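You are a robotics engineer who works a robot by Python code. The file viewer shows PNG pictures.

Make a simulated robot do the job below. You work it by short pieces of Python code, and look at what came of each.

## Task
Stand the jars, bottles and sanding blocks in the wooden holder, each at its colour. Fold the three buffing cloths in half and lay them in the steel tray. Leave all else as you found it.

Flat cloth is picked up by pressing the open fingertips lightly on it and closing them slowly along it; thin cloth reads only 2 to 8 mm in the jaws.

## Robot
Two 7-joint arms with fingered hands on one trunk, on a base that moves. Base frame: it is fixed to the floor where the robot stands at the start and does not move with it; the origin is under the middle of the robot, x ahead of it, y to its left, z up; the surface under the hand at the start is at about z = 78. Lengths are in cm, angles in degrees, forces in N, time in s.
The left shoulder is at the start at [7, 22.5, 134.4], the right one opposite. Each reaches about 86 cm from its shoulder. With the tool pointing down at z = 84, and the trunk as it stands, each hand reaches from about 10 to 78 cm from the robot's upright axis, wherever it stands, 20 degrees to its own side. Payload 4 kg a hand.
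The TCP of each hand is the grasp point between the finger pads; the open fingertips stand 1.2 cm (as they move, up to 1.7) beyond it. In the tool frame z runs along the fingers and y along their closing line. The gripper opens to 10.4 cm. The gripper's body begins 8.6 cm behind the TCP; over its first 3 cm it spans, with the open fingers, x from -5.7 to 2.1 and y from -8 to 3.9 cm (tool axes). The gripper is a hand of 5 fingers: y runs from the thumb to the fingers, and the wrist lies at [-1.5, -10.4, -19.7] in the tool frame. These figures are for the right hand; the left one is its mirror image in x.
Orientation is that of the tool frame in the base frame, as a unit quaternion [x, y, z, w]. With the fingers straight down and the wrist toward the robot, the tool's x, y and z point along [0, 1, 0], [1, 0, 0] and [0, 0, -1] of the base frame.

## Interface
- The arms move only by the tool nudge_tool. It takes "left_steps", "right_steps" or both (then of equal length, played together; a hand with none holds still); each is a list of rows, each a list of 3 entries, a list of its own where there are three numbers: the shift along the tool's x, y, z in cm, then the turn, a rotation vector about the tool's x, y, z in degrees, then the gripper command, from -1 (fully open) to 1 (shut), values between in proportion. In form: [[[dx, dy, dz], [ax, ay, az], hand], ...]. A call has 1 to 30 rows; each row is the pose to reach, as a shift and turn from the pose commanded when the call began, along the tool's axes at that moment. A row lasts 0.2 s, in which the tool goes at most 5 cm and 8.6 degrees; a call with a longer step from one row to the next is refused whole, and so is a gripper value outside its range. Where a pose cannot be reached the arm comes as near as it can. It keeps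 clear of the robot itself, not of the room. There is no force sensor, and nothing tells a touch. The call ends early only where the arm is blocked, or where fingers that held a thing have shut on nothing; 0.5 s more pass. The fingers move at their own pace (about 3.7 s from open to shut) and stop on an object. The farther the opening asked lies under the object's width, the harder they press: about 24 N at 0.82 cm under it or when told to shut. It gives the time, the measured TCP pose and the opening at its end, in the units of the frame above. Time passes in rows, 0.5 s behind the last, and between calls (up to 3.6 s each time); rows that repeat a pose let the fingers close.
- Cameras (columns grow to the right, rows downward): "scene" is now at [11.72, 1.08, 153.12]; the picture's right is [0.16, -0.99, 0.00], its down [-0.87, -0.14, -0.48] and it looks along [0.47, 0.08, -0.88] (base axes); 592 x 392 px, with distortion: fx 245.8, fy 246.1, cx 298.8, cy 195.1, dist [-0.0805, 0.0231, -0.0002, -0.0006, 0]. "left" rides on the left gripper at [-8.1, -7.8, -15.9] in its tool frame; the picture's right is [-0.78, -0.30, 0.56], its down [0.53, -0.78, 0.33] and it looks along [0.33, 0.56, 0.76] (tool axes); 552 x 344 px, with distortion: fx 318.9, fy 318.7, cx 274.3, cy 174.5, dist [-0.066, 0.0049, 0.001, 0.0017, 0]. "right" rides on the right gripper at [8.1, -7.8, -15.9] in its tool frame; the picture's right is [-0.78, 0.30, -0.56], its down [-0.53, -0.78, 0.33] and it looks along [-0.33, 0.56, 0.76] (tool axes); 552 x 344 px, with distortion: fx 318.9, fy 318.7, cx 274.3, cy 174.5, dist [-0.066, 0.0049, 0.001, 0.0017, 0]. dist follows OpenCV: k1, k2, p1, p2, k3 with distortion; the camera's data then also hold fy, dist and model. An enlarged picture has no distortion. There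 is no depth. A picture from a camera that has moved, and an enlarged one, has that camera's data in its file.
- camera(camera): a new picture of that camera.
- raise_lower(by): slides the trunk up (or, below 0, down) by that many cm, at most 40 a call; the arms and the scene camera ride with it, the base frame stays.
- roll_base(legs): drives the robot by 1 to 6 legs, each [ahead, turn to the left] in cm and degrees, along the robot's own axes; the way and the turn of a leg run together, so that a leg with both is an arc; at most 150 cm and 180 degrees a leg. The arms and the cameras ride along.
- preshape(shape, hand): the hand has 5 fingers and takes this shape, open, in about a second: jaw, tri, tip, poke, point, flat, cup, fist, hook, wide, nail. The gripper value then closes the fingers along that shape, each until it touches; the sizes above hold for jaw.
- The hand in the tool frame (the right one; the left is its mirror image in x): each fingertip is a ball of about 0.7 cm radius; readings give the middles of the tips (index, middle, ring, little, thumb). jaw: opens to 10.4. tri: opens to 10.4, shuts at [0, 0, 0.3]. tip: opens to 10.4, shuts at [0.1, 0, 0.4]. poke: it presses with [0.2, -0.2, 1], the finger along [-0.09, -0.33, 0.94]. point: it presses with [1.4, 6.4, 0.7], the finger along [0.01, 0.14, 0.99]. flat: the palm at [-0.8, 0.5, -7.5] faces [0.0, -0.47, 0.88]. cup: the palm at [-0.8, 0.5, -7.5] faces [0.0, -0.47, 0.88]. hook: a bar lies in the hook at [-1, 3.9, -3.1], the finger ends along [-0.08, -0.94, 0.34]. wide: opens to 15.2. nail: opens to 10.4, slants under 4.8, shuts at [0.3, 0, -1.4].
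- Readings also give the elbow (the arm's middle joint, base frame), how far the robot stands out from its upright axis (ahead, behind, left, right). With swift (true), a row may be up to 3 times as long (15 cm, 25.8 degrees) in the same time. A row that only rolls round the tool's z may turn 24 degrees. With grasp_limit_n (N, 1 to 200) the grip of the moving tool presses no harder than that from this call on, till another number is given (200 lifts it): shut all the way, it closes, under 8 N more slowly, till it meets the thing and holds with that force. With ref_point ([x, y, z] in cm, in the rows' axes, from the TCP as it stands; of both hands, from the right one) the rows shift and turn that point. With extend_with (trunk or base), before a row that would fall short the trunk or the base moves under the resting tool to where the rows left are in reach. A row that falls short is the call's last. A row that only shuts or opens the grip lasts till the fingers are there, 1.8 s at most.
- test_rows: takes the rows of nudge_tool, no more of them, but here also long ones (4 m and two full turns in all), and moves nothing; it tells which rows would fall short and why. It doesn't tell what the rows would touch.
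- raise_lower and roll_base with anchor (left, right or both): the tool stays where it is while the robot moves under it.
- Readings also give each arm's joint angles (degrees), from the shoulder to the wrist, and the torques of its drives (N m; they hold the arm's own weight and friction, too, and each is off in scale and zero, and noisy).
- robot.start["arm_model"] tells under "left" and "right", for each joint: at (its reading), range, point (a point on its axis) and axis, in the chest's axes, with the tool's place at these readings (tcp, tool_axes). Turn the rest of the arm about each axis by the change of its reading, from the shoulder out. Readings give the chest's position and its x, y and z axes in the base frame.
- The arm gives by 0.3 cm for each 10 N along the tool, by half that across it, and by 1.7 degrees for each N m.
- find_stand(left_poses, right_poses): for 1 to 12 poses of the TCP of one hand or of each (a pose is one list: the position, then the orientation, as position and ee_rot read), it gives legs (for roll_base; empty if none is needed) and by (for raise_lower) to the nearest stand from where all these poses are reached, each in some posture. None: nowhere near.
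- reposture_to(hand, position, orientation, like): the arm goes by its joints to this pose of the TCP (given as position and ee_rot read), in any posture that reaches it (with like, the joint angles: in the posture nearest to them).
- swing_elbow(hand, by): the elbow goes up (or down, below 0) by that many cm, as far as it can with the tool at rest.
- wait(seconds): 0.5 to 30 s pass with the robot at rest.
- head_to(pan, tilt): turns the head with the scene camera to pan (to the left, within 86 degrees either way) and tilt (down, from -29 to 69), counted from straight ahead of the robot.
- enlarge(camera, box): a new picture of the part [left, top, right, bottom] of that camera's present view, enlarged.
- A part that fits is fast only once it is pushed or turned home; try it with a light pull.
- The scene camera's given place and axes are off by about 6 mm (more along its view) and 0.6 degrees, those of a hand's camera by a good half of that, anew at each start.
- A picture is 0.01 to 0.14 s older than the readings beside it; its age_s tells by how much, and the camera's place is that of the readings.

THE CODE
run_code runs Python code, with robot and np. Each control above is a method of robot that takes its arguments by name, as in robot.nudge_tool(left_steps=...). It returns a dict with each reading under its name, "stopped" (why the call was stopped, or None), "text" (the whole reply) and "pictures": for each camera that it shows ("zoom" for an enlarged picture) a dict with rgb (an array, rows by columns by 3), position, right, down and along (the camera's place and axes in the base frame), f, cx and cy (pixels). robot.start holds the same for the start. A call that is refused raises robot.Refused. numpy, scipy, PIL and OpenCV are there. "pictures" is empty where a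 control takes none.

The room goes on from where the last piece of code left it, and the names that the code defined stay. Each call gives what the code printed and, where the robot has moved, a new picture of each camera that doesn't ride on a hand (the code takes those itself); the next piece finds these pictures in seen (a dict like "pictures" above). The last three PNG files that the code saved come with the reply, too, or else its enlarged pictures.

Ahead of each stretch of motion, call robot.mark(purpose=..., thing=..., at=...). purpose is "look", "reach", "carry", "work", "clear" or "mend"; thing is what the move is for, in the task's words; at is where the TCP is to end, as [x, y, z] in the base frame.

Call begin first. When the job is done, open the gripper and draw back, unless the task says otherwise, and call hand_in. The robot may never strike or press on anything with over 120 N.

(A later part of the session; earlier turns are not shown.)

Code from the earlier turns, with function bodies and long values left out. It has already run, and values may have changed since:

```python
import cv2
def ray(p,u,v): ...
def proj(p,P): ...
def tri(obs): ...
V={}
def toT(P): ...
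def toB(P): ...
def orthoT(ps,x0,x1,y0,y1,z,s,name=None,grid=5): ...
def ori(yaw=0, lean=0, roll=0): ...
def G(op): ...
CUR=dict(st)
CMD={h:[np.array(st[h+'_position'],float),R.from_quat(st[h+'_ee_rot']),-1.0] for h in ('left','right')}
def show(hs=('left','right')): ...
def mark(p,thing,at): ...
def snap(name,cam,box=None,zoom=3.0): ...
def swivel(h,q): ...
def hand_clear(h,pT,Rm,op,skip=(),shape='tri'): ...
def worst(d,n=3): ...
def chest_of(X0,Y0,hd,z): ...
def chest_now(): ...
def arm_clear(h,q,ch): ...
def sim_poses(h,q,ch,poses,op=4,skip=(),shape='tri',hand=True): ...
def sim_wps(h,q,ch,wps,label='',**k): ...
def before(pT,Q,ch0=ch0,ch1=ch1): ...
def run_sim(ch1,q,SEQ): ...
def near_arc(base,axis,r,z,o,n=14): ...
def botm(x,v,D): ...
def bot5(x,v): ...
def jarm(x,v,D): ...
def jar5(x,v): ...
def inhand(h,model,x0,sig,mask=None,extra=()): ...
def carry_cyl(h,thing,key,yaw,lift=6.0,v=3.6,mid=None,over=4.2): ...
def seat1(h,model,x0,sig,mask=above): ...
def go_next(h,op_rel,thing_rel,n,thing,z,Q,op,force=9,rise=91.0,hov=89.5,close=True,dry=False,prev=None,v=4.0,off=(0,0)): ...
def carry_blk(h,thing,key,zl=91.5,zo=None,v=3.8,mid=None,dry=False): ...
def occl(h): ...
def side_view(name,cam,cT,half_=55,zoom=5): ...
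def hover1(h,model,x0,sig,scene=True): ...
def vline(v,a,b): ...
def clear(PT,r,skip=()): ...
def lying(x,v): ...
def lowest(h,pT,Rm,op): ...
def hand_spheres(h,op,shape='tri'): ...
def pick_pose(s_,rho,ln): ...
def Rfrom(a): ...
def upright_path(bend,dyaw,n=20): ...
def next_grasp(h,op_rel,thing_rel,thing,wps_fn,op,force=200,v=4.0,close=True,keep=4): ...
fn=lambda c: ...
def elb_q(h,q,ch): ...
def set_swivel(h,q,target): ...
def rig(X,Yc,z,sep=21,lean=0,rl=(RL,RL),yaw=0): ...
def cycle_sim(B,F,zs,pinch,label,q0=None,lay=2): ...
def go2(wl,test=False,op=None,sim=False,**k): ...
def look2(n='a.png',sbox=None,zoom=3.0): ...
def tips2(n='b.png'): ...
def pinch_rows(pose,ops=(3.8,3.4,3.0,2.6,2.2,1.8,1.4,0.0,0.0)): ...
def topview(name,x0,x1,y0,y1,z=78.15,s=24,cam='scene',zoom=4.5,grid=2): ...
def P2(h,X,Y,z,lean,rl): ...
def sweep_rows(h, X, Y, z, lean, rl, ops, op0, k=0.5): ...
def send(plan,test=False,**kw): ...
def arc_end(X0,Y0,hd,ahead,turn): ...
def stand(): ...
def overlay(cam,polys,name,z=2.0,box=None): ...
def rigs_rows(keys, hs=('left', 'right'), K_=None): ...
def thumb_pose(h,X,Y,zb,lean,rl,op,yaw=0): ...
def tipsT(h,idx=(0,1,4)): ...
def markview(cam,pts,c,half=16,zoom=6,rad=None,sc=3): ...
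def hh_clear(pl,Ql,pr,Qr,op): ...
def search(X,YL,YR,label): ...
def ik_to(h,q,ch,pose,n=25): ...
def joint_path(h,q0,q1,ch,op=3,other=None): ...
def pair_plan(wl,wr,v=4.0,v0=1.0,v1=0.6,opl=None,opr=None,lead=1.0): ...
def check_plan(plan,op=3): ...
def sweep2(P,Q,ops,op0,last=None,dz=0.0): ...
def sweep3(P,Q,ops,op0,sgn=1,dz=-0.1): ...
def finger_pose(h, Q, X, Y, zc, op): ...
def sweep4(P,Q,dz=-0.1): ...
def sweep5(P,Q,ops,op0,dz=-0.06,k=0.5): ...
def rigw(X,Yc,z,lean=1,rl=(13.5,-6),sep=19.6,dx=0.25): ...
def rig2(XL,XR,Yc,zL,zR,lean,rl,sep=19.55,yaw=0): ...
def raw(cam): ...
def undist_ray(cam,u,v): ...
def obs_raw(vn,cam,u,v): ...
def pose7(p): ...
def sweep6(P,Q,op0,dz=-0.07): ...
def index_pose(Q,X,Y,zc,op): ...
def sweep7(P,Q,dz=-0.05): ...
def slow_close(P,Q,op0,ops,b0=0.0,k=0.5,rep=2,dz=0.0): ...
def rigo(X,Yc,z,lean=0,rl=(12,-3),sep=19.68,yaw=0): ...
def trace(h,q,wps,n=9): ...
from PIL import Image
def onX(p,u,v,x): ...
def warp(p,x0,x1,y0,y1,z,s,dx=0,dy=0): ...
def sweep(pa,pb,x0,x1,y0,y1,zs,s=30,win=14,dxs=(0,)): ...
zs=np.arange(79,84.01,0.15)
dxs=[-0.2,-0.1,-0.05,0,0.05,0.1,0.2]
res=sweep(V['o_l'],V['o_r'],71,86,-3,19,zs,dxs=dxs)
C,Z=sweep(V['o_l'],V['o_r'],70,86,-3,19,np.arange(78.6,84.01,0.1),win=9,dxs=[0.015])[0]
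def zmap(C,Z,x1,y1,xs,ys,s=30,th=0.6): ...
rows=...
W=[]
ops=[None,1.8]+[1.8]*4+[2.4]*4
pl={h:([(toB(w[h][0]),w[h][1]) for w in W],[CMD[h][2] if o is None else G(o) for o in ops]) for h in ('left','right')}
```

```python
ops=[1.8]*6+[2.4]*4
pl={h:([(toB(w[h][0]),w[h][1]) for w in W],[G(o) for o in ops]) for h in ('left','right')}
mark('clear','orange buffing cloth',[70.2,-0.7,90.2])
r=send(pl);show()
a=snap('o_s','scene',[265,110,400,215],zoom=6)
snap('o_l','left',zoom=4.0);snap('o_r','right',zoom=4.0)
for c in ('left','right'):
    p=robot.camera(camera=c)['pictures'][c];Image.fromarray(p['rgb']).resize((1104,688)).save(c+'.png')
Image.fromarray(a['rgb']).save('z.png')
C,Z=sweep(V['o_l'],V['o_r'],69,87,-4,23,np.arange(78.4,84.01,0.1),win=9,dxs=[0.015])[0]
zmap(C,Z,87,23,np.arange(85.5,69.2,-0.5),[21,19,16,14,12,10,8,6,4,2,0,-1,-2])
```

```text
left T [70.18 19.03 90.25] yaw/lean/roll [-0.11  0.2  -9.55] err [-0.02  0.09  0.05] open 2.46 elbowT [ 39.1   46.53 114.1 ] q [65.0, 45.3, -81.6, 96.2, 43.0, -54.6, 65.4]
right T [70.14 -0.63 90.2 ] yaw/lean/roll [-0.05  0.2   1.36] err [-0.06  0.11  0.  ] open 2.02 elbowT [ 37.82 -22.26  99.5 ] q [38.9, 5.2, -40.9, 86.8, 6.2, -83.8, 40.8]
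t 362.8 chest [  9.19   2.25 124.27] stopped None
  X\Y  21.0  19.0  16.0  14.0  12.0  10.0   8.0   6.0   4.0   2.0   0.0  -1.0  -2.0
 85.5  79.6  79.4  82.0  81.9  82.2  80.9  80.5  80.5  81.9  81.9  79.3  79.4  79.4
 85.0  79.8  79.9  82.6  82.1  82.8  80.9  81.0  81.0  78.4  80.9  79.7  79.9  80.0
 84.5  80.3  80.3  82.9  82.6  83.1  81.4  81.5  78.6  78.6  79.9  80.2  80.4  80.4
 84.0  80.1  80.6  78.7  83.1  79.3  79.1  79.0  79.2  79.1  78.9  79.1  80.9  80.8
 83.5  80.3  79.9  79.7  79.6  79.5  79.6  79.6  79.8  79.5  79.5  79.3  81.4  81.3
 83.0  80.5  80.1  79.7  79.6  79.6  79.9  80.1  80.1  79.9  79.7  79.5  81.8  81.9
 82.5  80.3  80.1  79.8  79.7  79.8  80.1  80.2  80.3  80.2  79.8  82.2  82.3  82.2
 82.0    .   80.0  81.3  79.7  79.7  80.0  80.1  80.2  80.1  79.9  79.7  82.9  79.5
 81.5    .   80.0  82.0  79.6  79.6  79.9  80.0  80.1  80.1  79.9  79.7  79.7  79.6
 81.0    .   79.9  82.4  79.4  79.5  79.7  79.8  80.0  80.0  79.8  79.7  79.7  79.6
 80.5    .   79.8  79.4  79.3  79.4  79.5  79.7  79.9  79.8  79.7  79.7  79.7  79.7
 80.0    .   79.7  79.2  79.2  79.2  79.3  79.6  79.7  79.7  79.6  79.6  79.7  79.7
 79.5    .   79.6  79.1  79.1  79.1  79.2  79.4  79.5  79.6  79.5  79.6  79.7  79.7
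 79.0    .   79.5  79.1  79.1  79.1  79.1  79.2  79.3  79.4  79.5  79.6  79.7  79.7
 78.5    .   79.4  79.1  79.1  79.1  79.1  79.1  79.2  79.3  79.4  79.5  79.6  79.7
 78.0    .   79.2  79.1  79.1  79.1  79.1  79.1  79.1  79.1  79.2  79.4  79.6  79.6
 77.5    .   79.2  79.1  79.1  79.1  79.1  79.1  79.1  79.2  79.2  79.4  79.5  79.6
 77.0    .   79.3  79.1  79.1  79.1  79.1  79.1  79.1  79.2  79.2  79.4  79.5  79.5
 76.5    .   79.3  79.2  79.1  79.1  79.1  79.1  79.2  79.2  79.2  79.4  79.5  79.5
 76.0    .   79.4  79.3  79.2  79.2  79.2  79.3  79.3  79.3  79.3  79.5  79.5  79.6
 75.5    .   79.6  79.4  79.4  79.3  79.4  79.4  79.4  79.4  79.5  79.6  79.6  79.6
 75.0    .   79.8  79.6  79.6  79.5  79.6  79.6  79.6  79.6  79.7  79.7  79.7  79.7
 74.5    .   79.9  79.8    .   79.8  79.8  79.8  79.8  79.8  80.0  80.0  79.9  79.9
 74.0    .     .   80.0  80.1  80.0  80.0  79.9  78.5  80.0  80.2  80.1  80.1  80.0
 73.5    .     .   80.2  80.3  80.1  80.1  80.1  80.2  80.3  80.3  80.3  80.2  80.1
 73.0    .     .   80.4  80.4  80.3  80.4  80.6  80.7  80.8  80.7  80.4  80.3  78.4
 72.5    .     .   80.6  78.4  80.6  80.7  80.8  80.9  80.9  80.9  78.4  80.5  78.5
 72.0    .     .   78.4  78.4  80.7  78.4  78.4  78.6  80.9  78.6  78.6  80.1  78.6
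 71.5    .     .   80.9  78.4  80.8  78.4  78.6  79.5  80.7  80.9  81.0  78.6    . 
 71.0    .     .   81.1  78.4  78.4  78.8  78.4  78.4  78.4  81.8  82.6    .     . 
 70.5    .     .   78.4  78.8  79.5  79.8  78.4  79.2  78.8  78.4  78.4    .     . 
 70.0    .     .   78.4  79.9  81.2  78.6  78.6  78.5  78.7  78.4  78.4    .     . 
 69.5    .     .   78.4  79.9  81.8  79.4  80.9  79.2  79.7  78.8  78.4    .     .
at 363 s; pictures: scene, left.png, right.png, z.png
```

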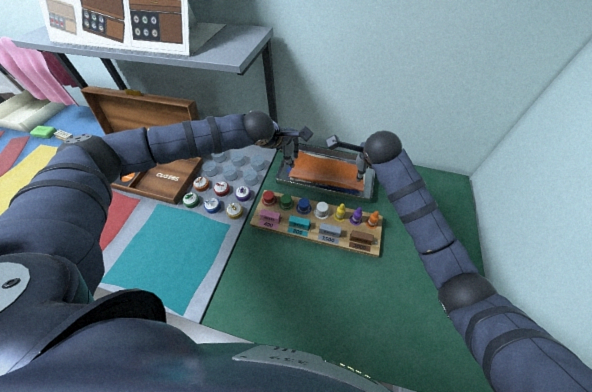

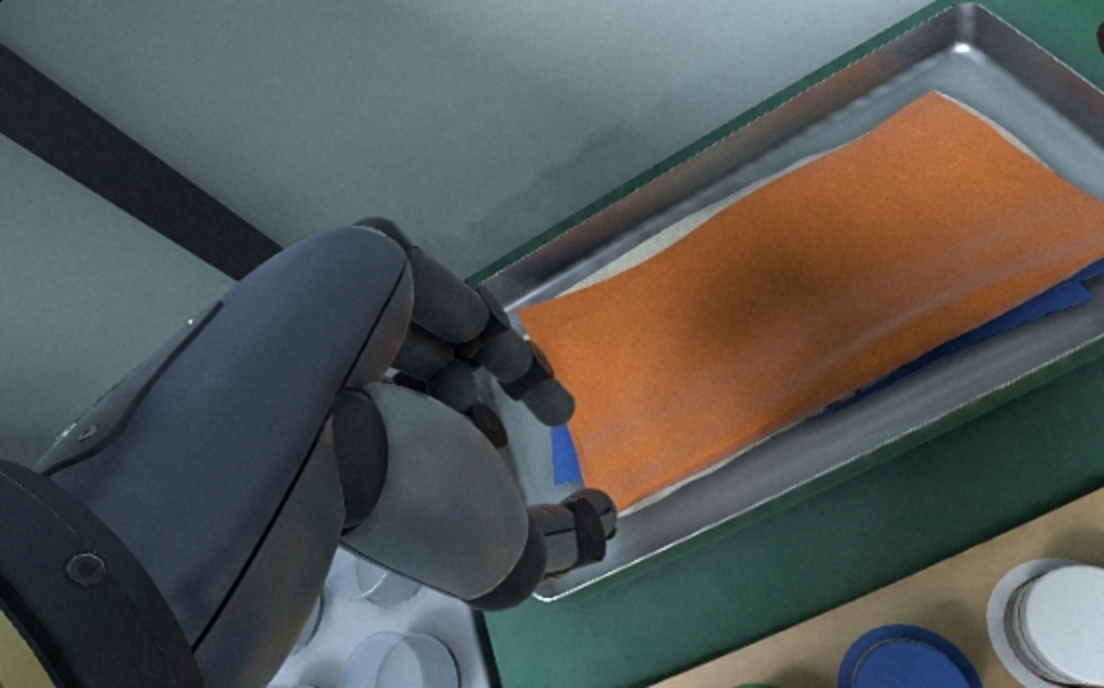

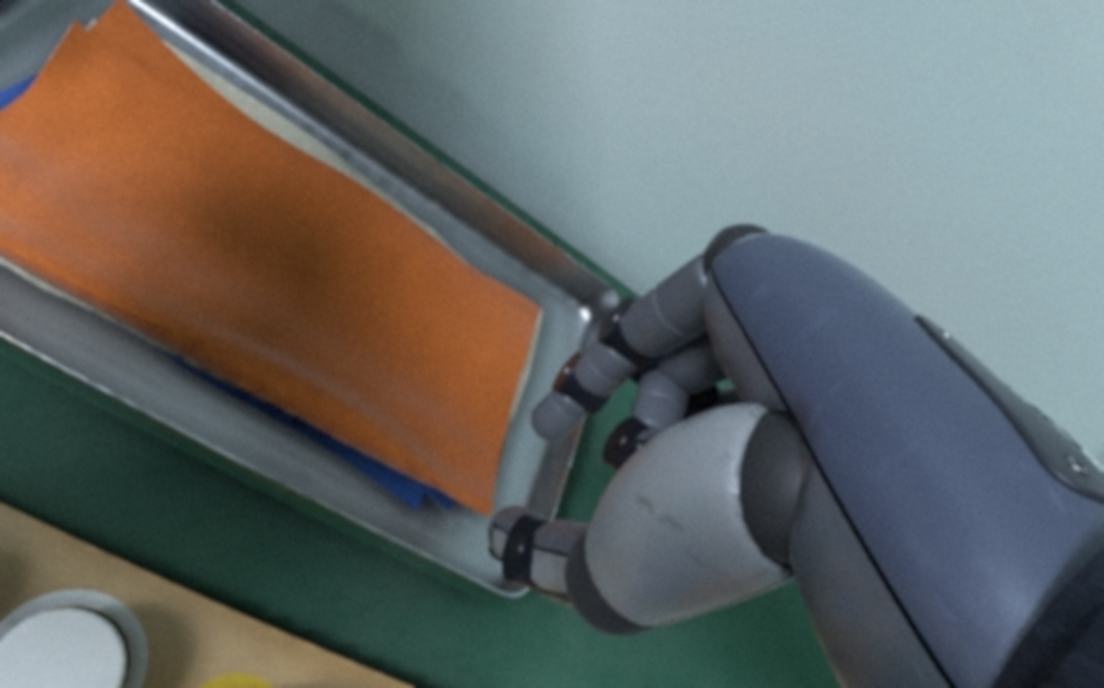

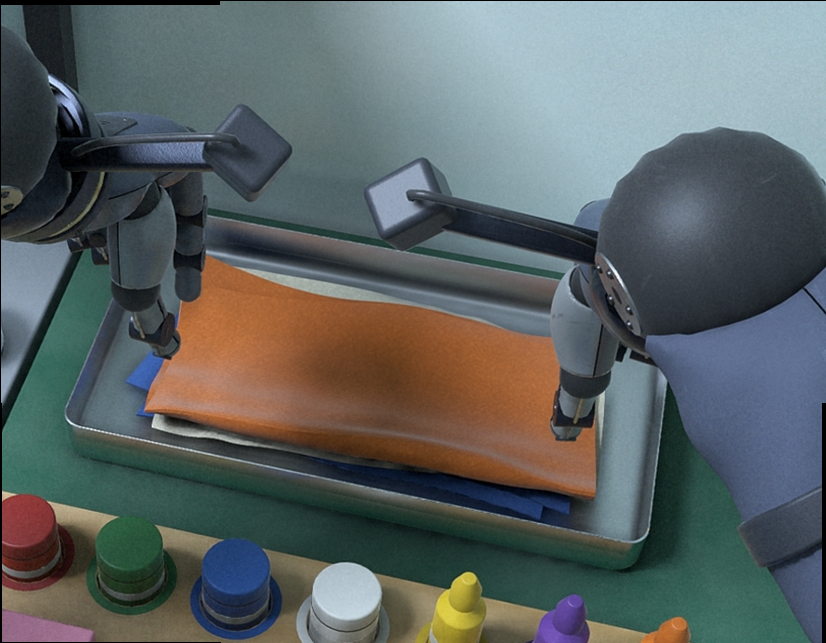

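```python
orthoT([V['o_r']],67,89,-8,27,79.9,30,'r.png',grid=1)
orthoT([V['o_l']],67,89,-8,27,79.9,30,'l.png',grid=1)
p=robot.enlarge(camera='right',box=[0,0,110,69])['pictures']['zoom'];Image.fromarray(p['rgb']).resize((1104,690),Image.BICUBIC).save('z.png')
```

```text
at 363 s; pictures: r.png, l.png, z.png
```

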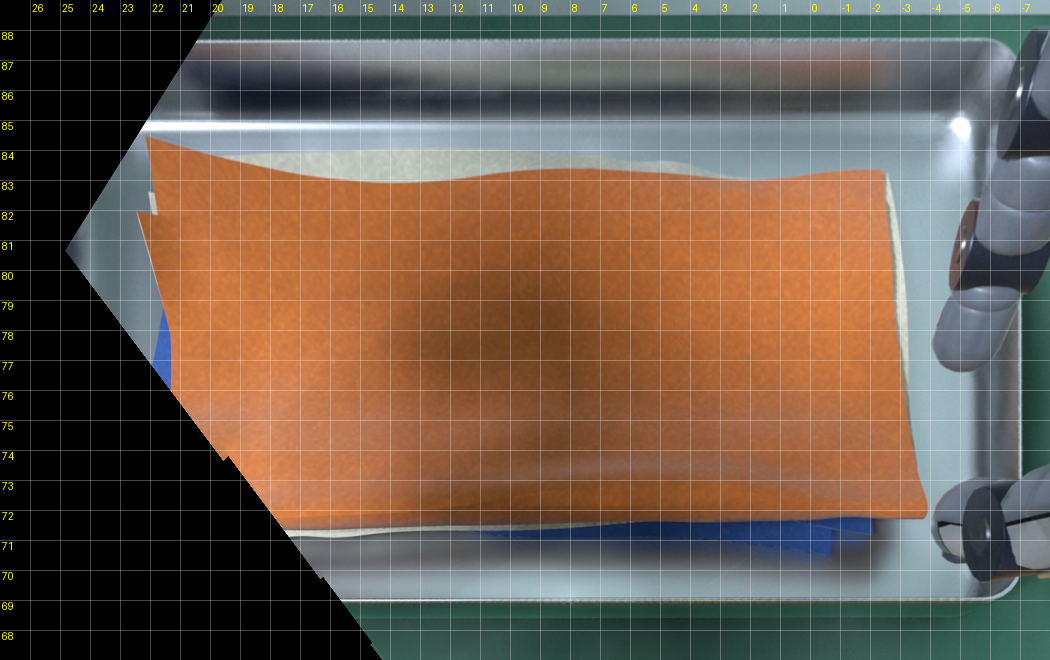

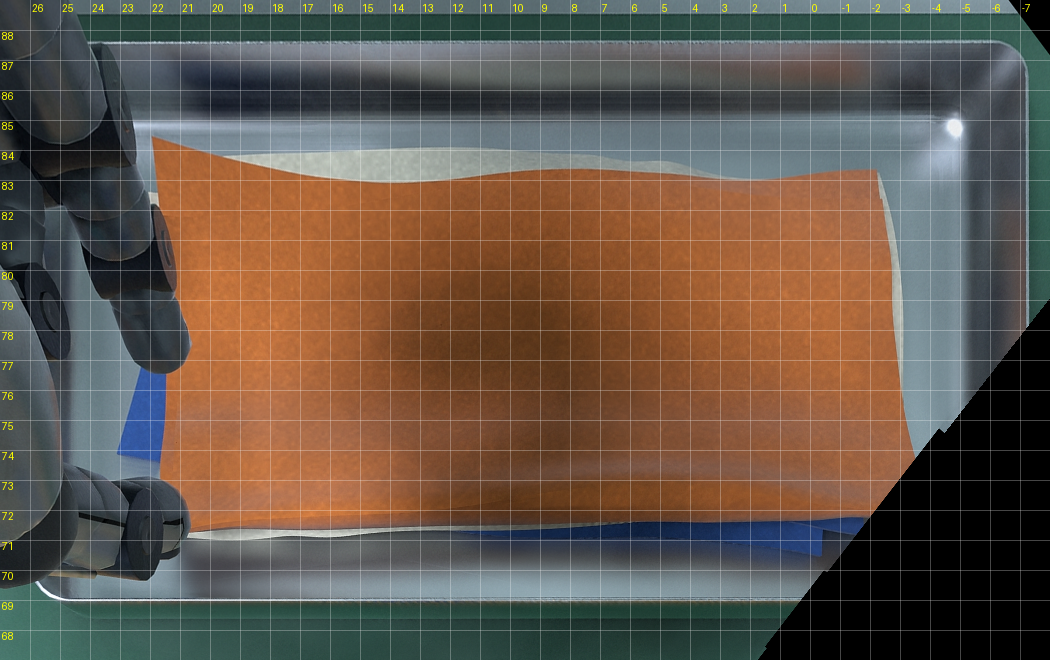

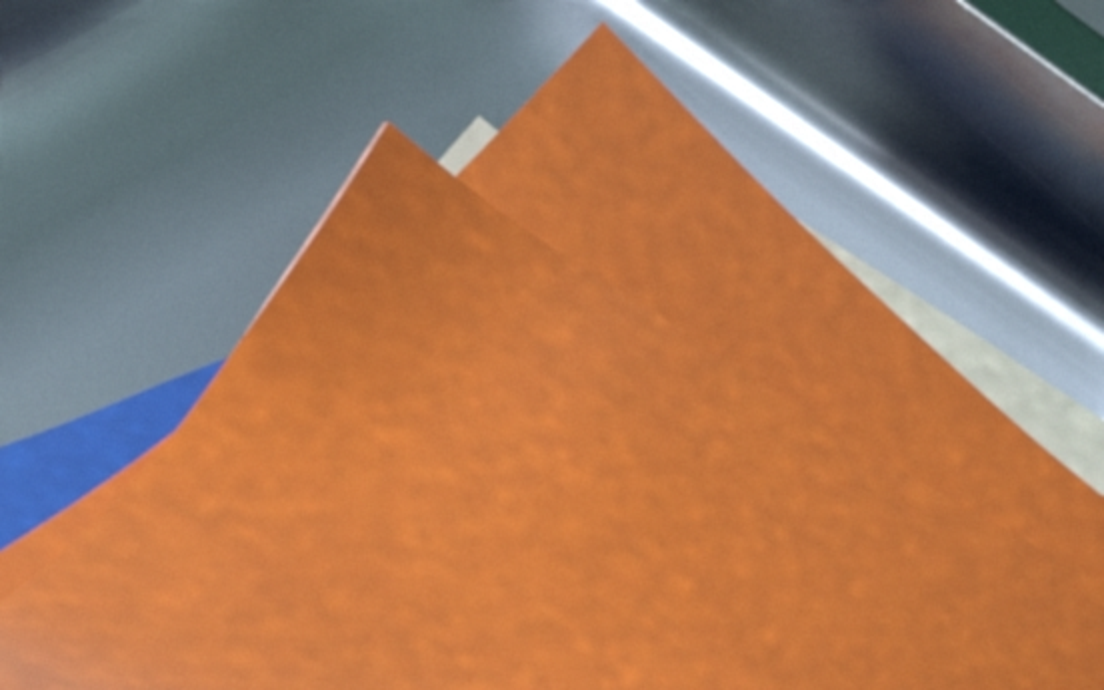

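```python
def crop(p,Pt,half=2.5,out=500):
    uv=proj(p,toB([Pt]))[0] if False else None
    d=toB(Pt)-p['position'];zc=d@p['along'];u=p['f']*(d@p['right'])/zc+p['cx'];v=p['f']*(d@p['down'])/zc+p['cy'];hw=half*p['f']/zc;s=out/(2*hw)
    M=np.array([[s,0,-(u-hw)*s],[0,s,-(v-hw)*s]]);return cv2.warpAffine(p['rgb'],M,(out,out),flags=cv2.INTER_CUBIC),(u-hw,v-hw,s)
ims=[];info=[]
for k in ('o_r','o_l','o_s'):
    im,i=crop(V[k],np.array([82.8,21.5,80.0]),3.2);ims.append(im);info.append(i)
Image.fromarray(np.hstack(ims)).save('z.png');print(info)
```

```text
[(np.float64(103.62997574439933), np.float64(-89.30233916000756), np.float64(1.6239578656667344)), (np.float64(1037.3527256696148), np.float64(599.5321893193872), np.float64(2.1515276383471034)), (np.float64(144.35852873387498), np.float64(217.06321019107403), np.float64(4.7103569950046404))]
at 363 s; pictures: z.png
```

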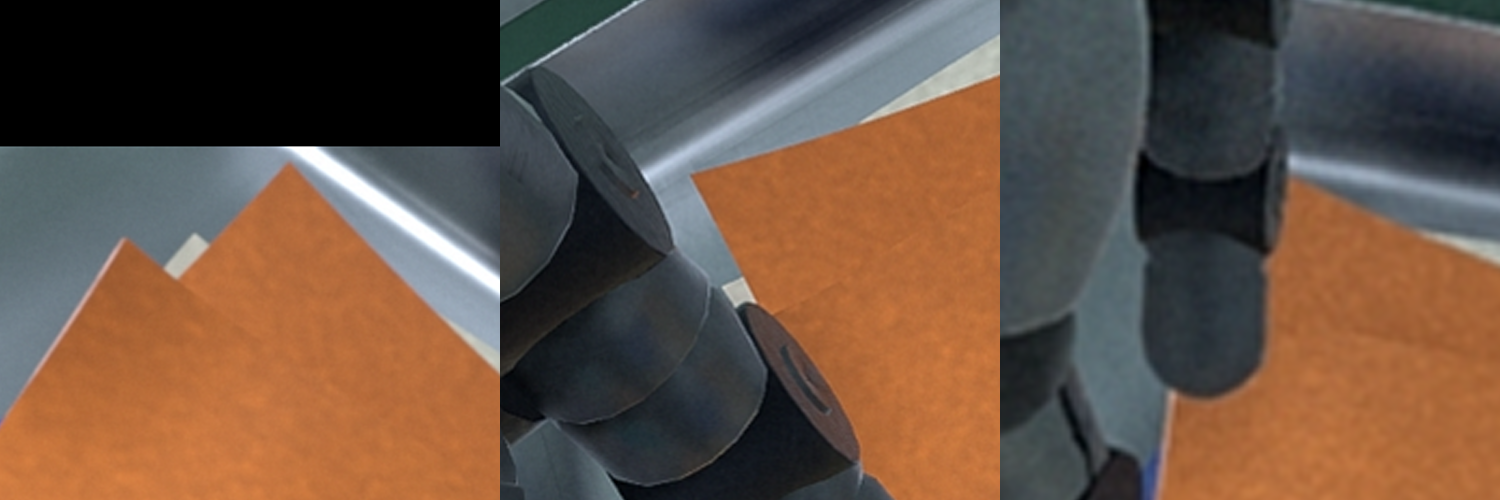

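```python
def cpx(i,u,v): return info[i][0]+u/info[i][2],info[i][1]+v/info[i][2]
Xb,e=tri([(V['o_r'],*cpx(0,290,162)),(V['o_l'],*cpx(1,191,176))]);print('bottom corner',toT(Xb),e)
o,d=ray(V['o_r'],*cpx(0,125,238))
for k,i,a,b in [('o_s',2,(268,328),(400,346)),('o_l',1,(265,320),(345,283)),('o_s',2,(170,392),(160,495))]:
    oa,da=ray(V[k],*cpx(i,*a));ob,db=ray(V[k],*cpx(i,*b));n=np.cross(da,db);t=((oa-o)@n)/(d@n);X=o+d*t;print(k,toT(X),'dist',np.linalg.norm(X-Xb).round(2))
```

```text
bottom corner [83.88 21.73 80.59] [0.01, 0.01]
o_s [83.77 23.91 77.4 ] dist 3.86
o_l [90.46 29.29 68.4 ] dist 15.78
o_s [81.43 22.03 80.56] dist 2.47
at 363 s; pictures: none, as the robot has not moved
```

```python
wl=[(np.array([67,21,95.]),ori(0,2,-9)),(np.array([50,28,100.]),ori(0,8,-6))]
wr=[(np.array([67,-3,95.]),ori(0,2,2)),(np.array([50,-14,100.]),ori(0,15,4))]
pl=pair_plan(wl,wr,v=4,v0=1.5,v1=1.0,opl=10.4,opr=10.4)
for h in pl: pl[h]=(pl[h][0],[-1.0]*len(pl[h][0]))
r=check_plan(pl,op=10.4)
ch=chest_now();qq,out=trace('right',np.array(CUR['right_joint angles']),wr);print([(o[0],o[1],round(float(o[2]),1)) for o in out])
for sw in (30,45,60): 
    q=set_swivel('right',qq,sw);d,e,dd=arm_clear('right',q,ch);print(sw,e.round(),round(d['rwall'],1))
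print(swivel('right',qq))
```

```text
left elbow [ 21.  57. 123.] reach 44.7 err 1.7 [ 62.  86. -80. 144.  32. -60.  79.] | arm:shelf 6.7 arm:jar_red 22.5 | shelf 6.5 jar_green 7.2 jar_red 8.3
right elbow [ 23. -38.  97.] reach 48.0 err 3.6 [ 10.  34. -29. 144.   4. -96.  47.] | arm:rwall -1.7 arm:table 11.8 | bot_purple 4.2 bot_yellow 4.9 bot_orange 6.7
hh [ 1.1  2.5  4.6  7.6 10.7 13.4 15.7 17.6 19.1 20.2 21.  21.8]
12 rows: ['left hand would fall short: row 11, 12 (row 11: joint 4 at its end (1 is at the shoulder); short by 0.5 cm and 0.0 degrees; the last pose is in reach with the trunk moved by 5.0 cm; with extend_with the robot looks for a place from which the rows are in reach)', 'right hand would fall short: row 10, 11, 12 (row 10: joint 4 at its end (1 is at the shoulder); short by 0.9 cm and 1.0 degrees; the last pose is in reach with the trunk moved by 10.0 cm; with extend_with the robot looks for a place from which the rows are in reach)']
[([70.0, -1.0, 90.0], [38.0, -22.0, 100.0], 14.2), ([69.0, -2.0, 93.0], [37.0, -24.0, 99.0], 12.9), ([67.0, -3.0, 95.0], [37.0, -25.0, 99.0], 11.5), ([64.0, -5.0, 96.0], [35.0, -27.0, 98.0], 9.7), ([62.0, -6.0, 96.0], [33.0, -28.0, 97.0], 7.9), ([60.0, -8.0, 97.0], [32.0, -30.0, 97.0], 6.1), ([57.0, -9.0, 98.0], [30.0, -32.0, 97.0], 4.3), ([55.0, -11.0, 99.0], [28.0, -34.0, 96.0], 2.5), ([52.0, -12.0, 99.0], [25.0, -36.0, 97.0], 0.5), ([50.0, -14.0, 100.0], [22.0, -38.0, 97.0], -1.7)]
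30 [ 21. -35.  95.] 1.8
45 [ 24. -40.  99.] -3.9
60 [ 27. -45. 105.] -8.1
38.73634533004411
at 363 s; pictures: scene
```

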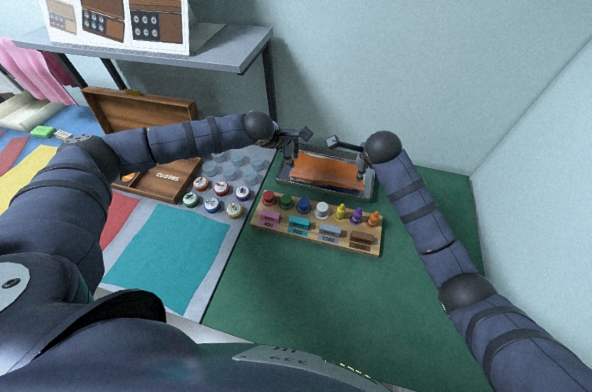

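```python
wl=[(np.array([68.5,20,95.]),ori(0,2,-9)),(np.array([61,24,103.]),ori(0,12,-6))]
wr=[(np.array([68.5,-1.5,95.]),ori(0,2,2)),(np.array([62,-5,103.]),ori(0,14,4))]
pl=pair_plan(wl,wr,v=3.5,v0=1.5,v1=1.0,opl=10.4,opr=10.4)
for h in pl: pl[h]=(pl[h][0],[-1.0]*len(pl[h][0]))
r=check_plan(pl,op=10.4)
ch=chest_now();qq,out=trace('right',np.array(CUR['right_joint angles']),wr);print([(o[0],o[1],round(float(o[2]),1)) for o in out])
for sw in (20,30,45,60): 
    q=set_swivel('right',qq,sw);d,e,dd=arm_clear('right',q,ch);print(sw,e.round(),round(d['rwall'],1))
print(swivel('right',qq))
```

```text
left elbow [ 31.  54. 120.] reach 44.9 err 0.0 [ 70.  66. -77. 130.  36. -67.  75.] | arm:shelf 6.5 arm:jar_red 22.7 | shelf 5.1 jar_green 7.5 jar_red 8.7
right elbow [ 35. -27.  99.] reach 48.3 err 0.0 [  34.   14.  -38.  123.    3. -100.   44.] | arm:rwall 8.9 arm:table 13.9 | bot_purple 4.5 bot_yellow 5.0 bot_orange 7.1
hh [0.6 1.3 2.5 4.  5.3 6.3 7.1 7.7 8.2 8.6]
10 rows: ['every row is in reach']
[([70.0, -1.0, 90.0], [38.0, -22.0, 100.0], 14.2), ([70.0, -1.0, 92.0], [38.0, -23.0, 100.0], 13.7), ([69.0, -1.0, 94.0], [38.0, -23.0, 100.0], 13.3), ([68.0, -2.0, 95.0], [38.0, -24.0, 100.0], 12.7), ([67.0, -2.0, 97.0], [37.0, -24.0, 99.0], 12.1), ([66.0, -3.0, 98.0], [37.0, -25.0, 99.0], 11.4), ([65.0, -3.0, 99.0], [36.0, -26.0, 99.0], 10.7), ([64.0, -4.0, 101.0], [36.0, -26.0, 99.0], 10.1), ([63.0, -4.0, 102.0], [36.0, -27.0, 99.0], 9.5), ([62.0, -5.0, 103.0], [35.0, -27.0, 99.0], 9.0)]
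20 [ 33. -23.  96.] 13.2
30 [ 35. -27.  98.] 9.3
45 [ 38. -32. 103.] 4.3
60 [ 40. -36. 108.] 0.6
30.908925835317916
at 363 s; pictures: scene
```

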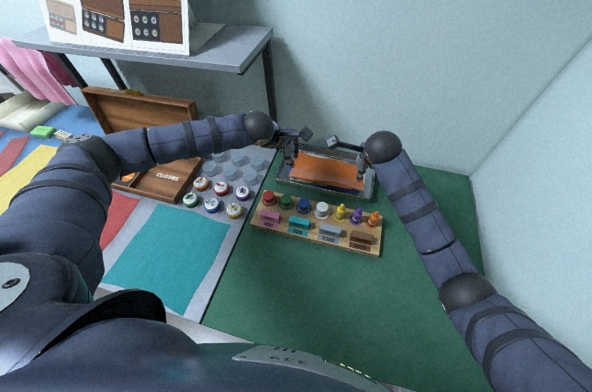

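```python
mark('clear','orange buffing cloth',[62,-5,103])
r=send(pl);show()
topview('tv.png',48,90,-13,30,z=80.0,s=26,zoom=6,grid=2)
a=snap('fin','scene',[235,125,410,270],zoom=6);Image.fromarray(a['rgb']).save('z.png')
look2('a.png')
```

```text
left T [ 60.87  24.12 103.01] yaw/lean/roll [ 0.11 11.92 -6.25] err [-0.13  0.12  0.01] open 9.83 elbowT [ 30.71  54.06 119.6 ] q [69.8, 66.8, -76.5, 130.1, 36.8, -66.9, 74.8]
right T [ 61.93  -4.92 103.  ] yaw/lean/roll [ 0.02 13.73  3.99] err [-0.07  0.08  0.  ] open 9.26 elbowT [ 36.91 -30.02 100.6 ] q [39.0, 19.1, -43.2, 123.2, 7.6, -99.3, 50.4]
t 365.1 chest [  9.15   2.25 124.25] stopped None
at 367 s; pictures: scene, tv.png, z.png, a.png
```

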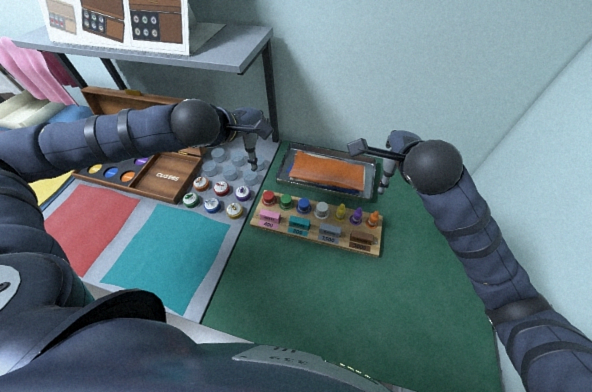

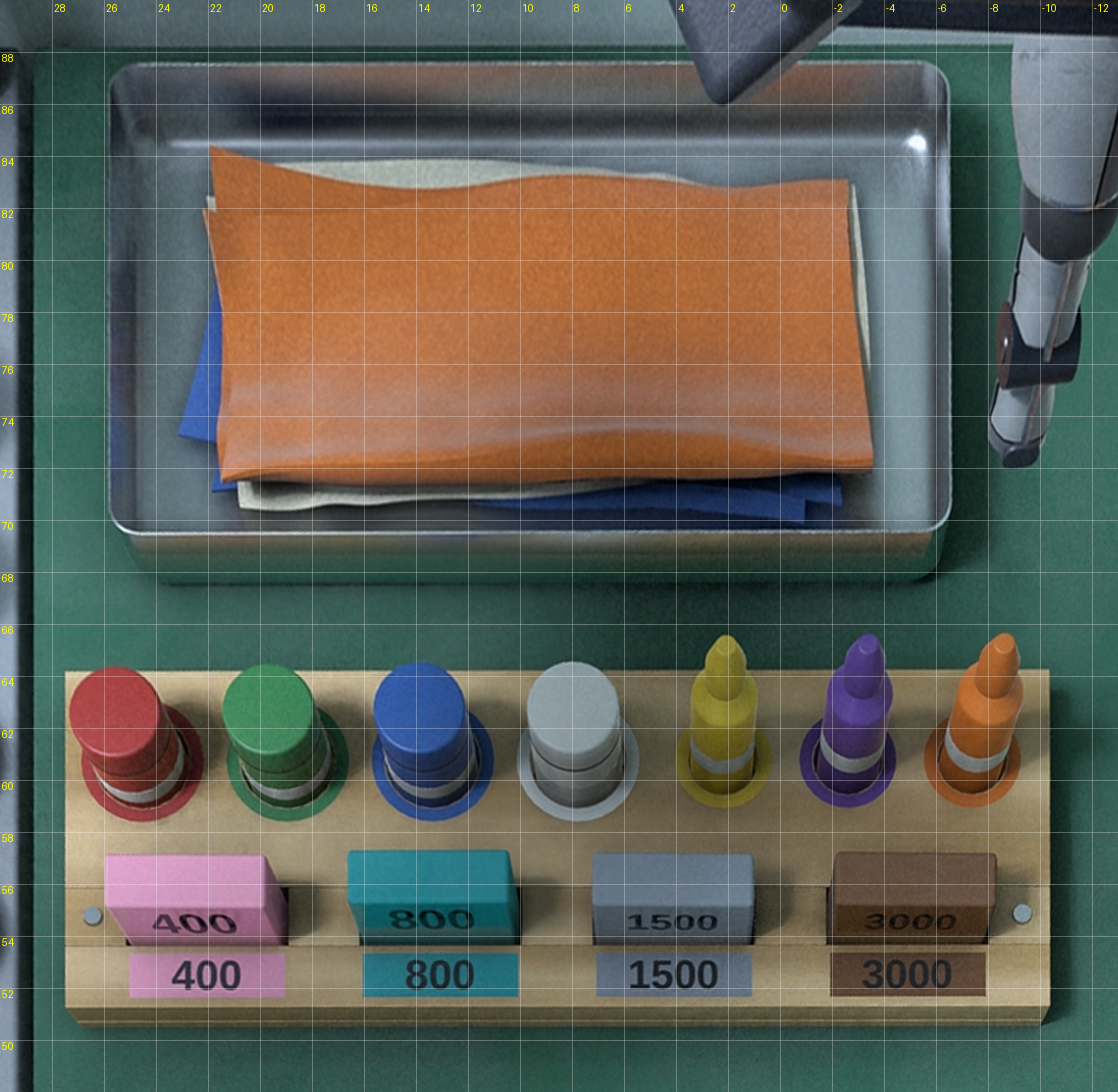

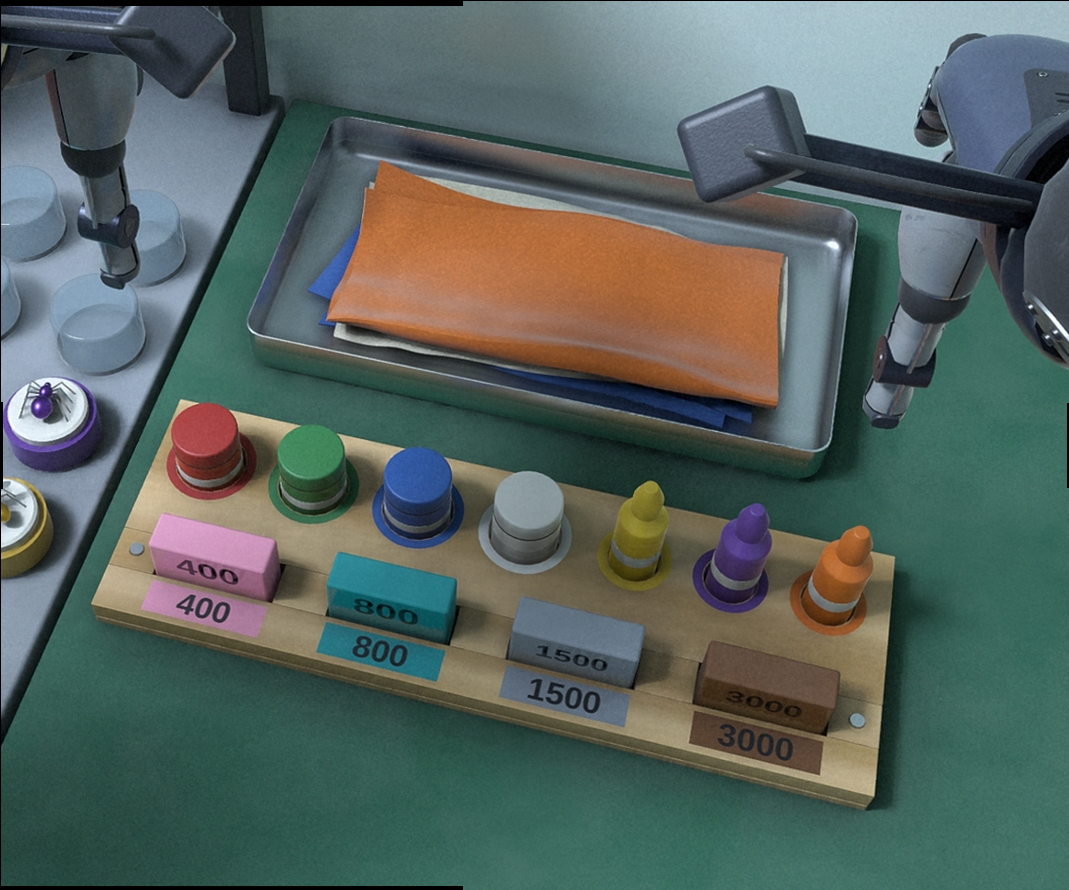

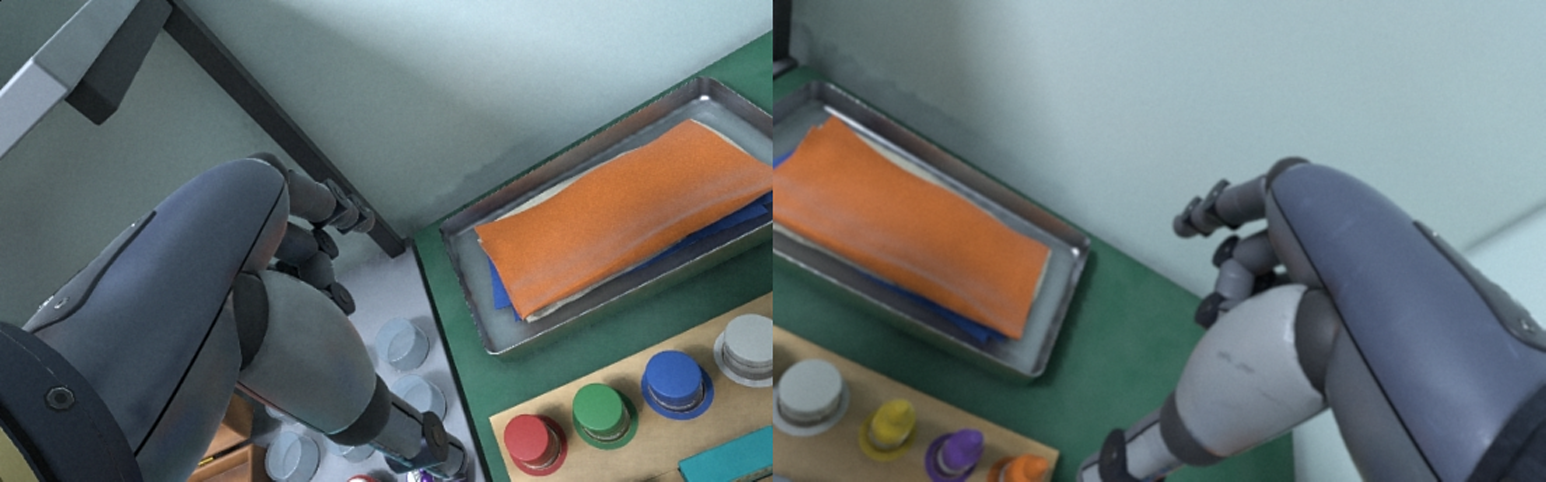

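Request:
hand_in()

```text
Handed in.
```

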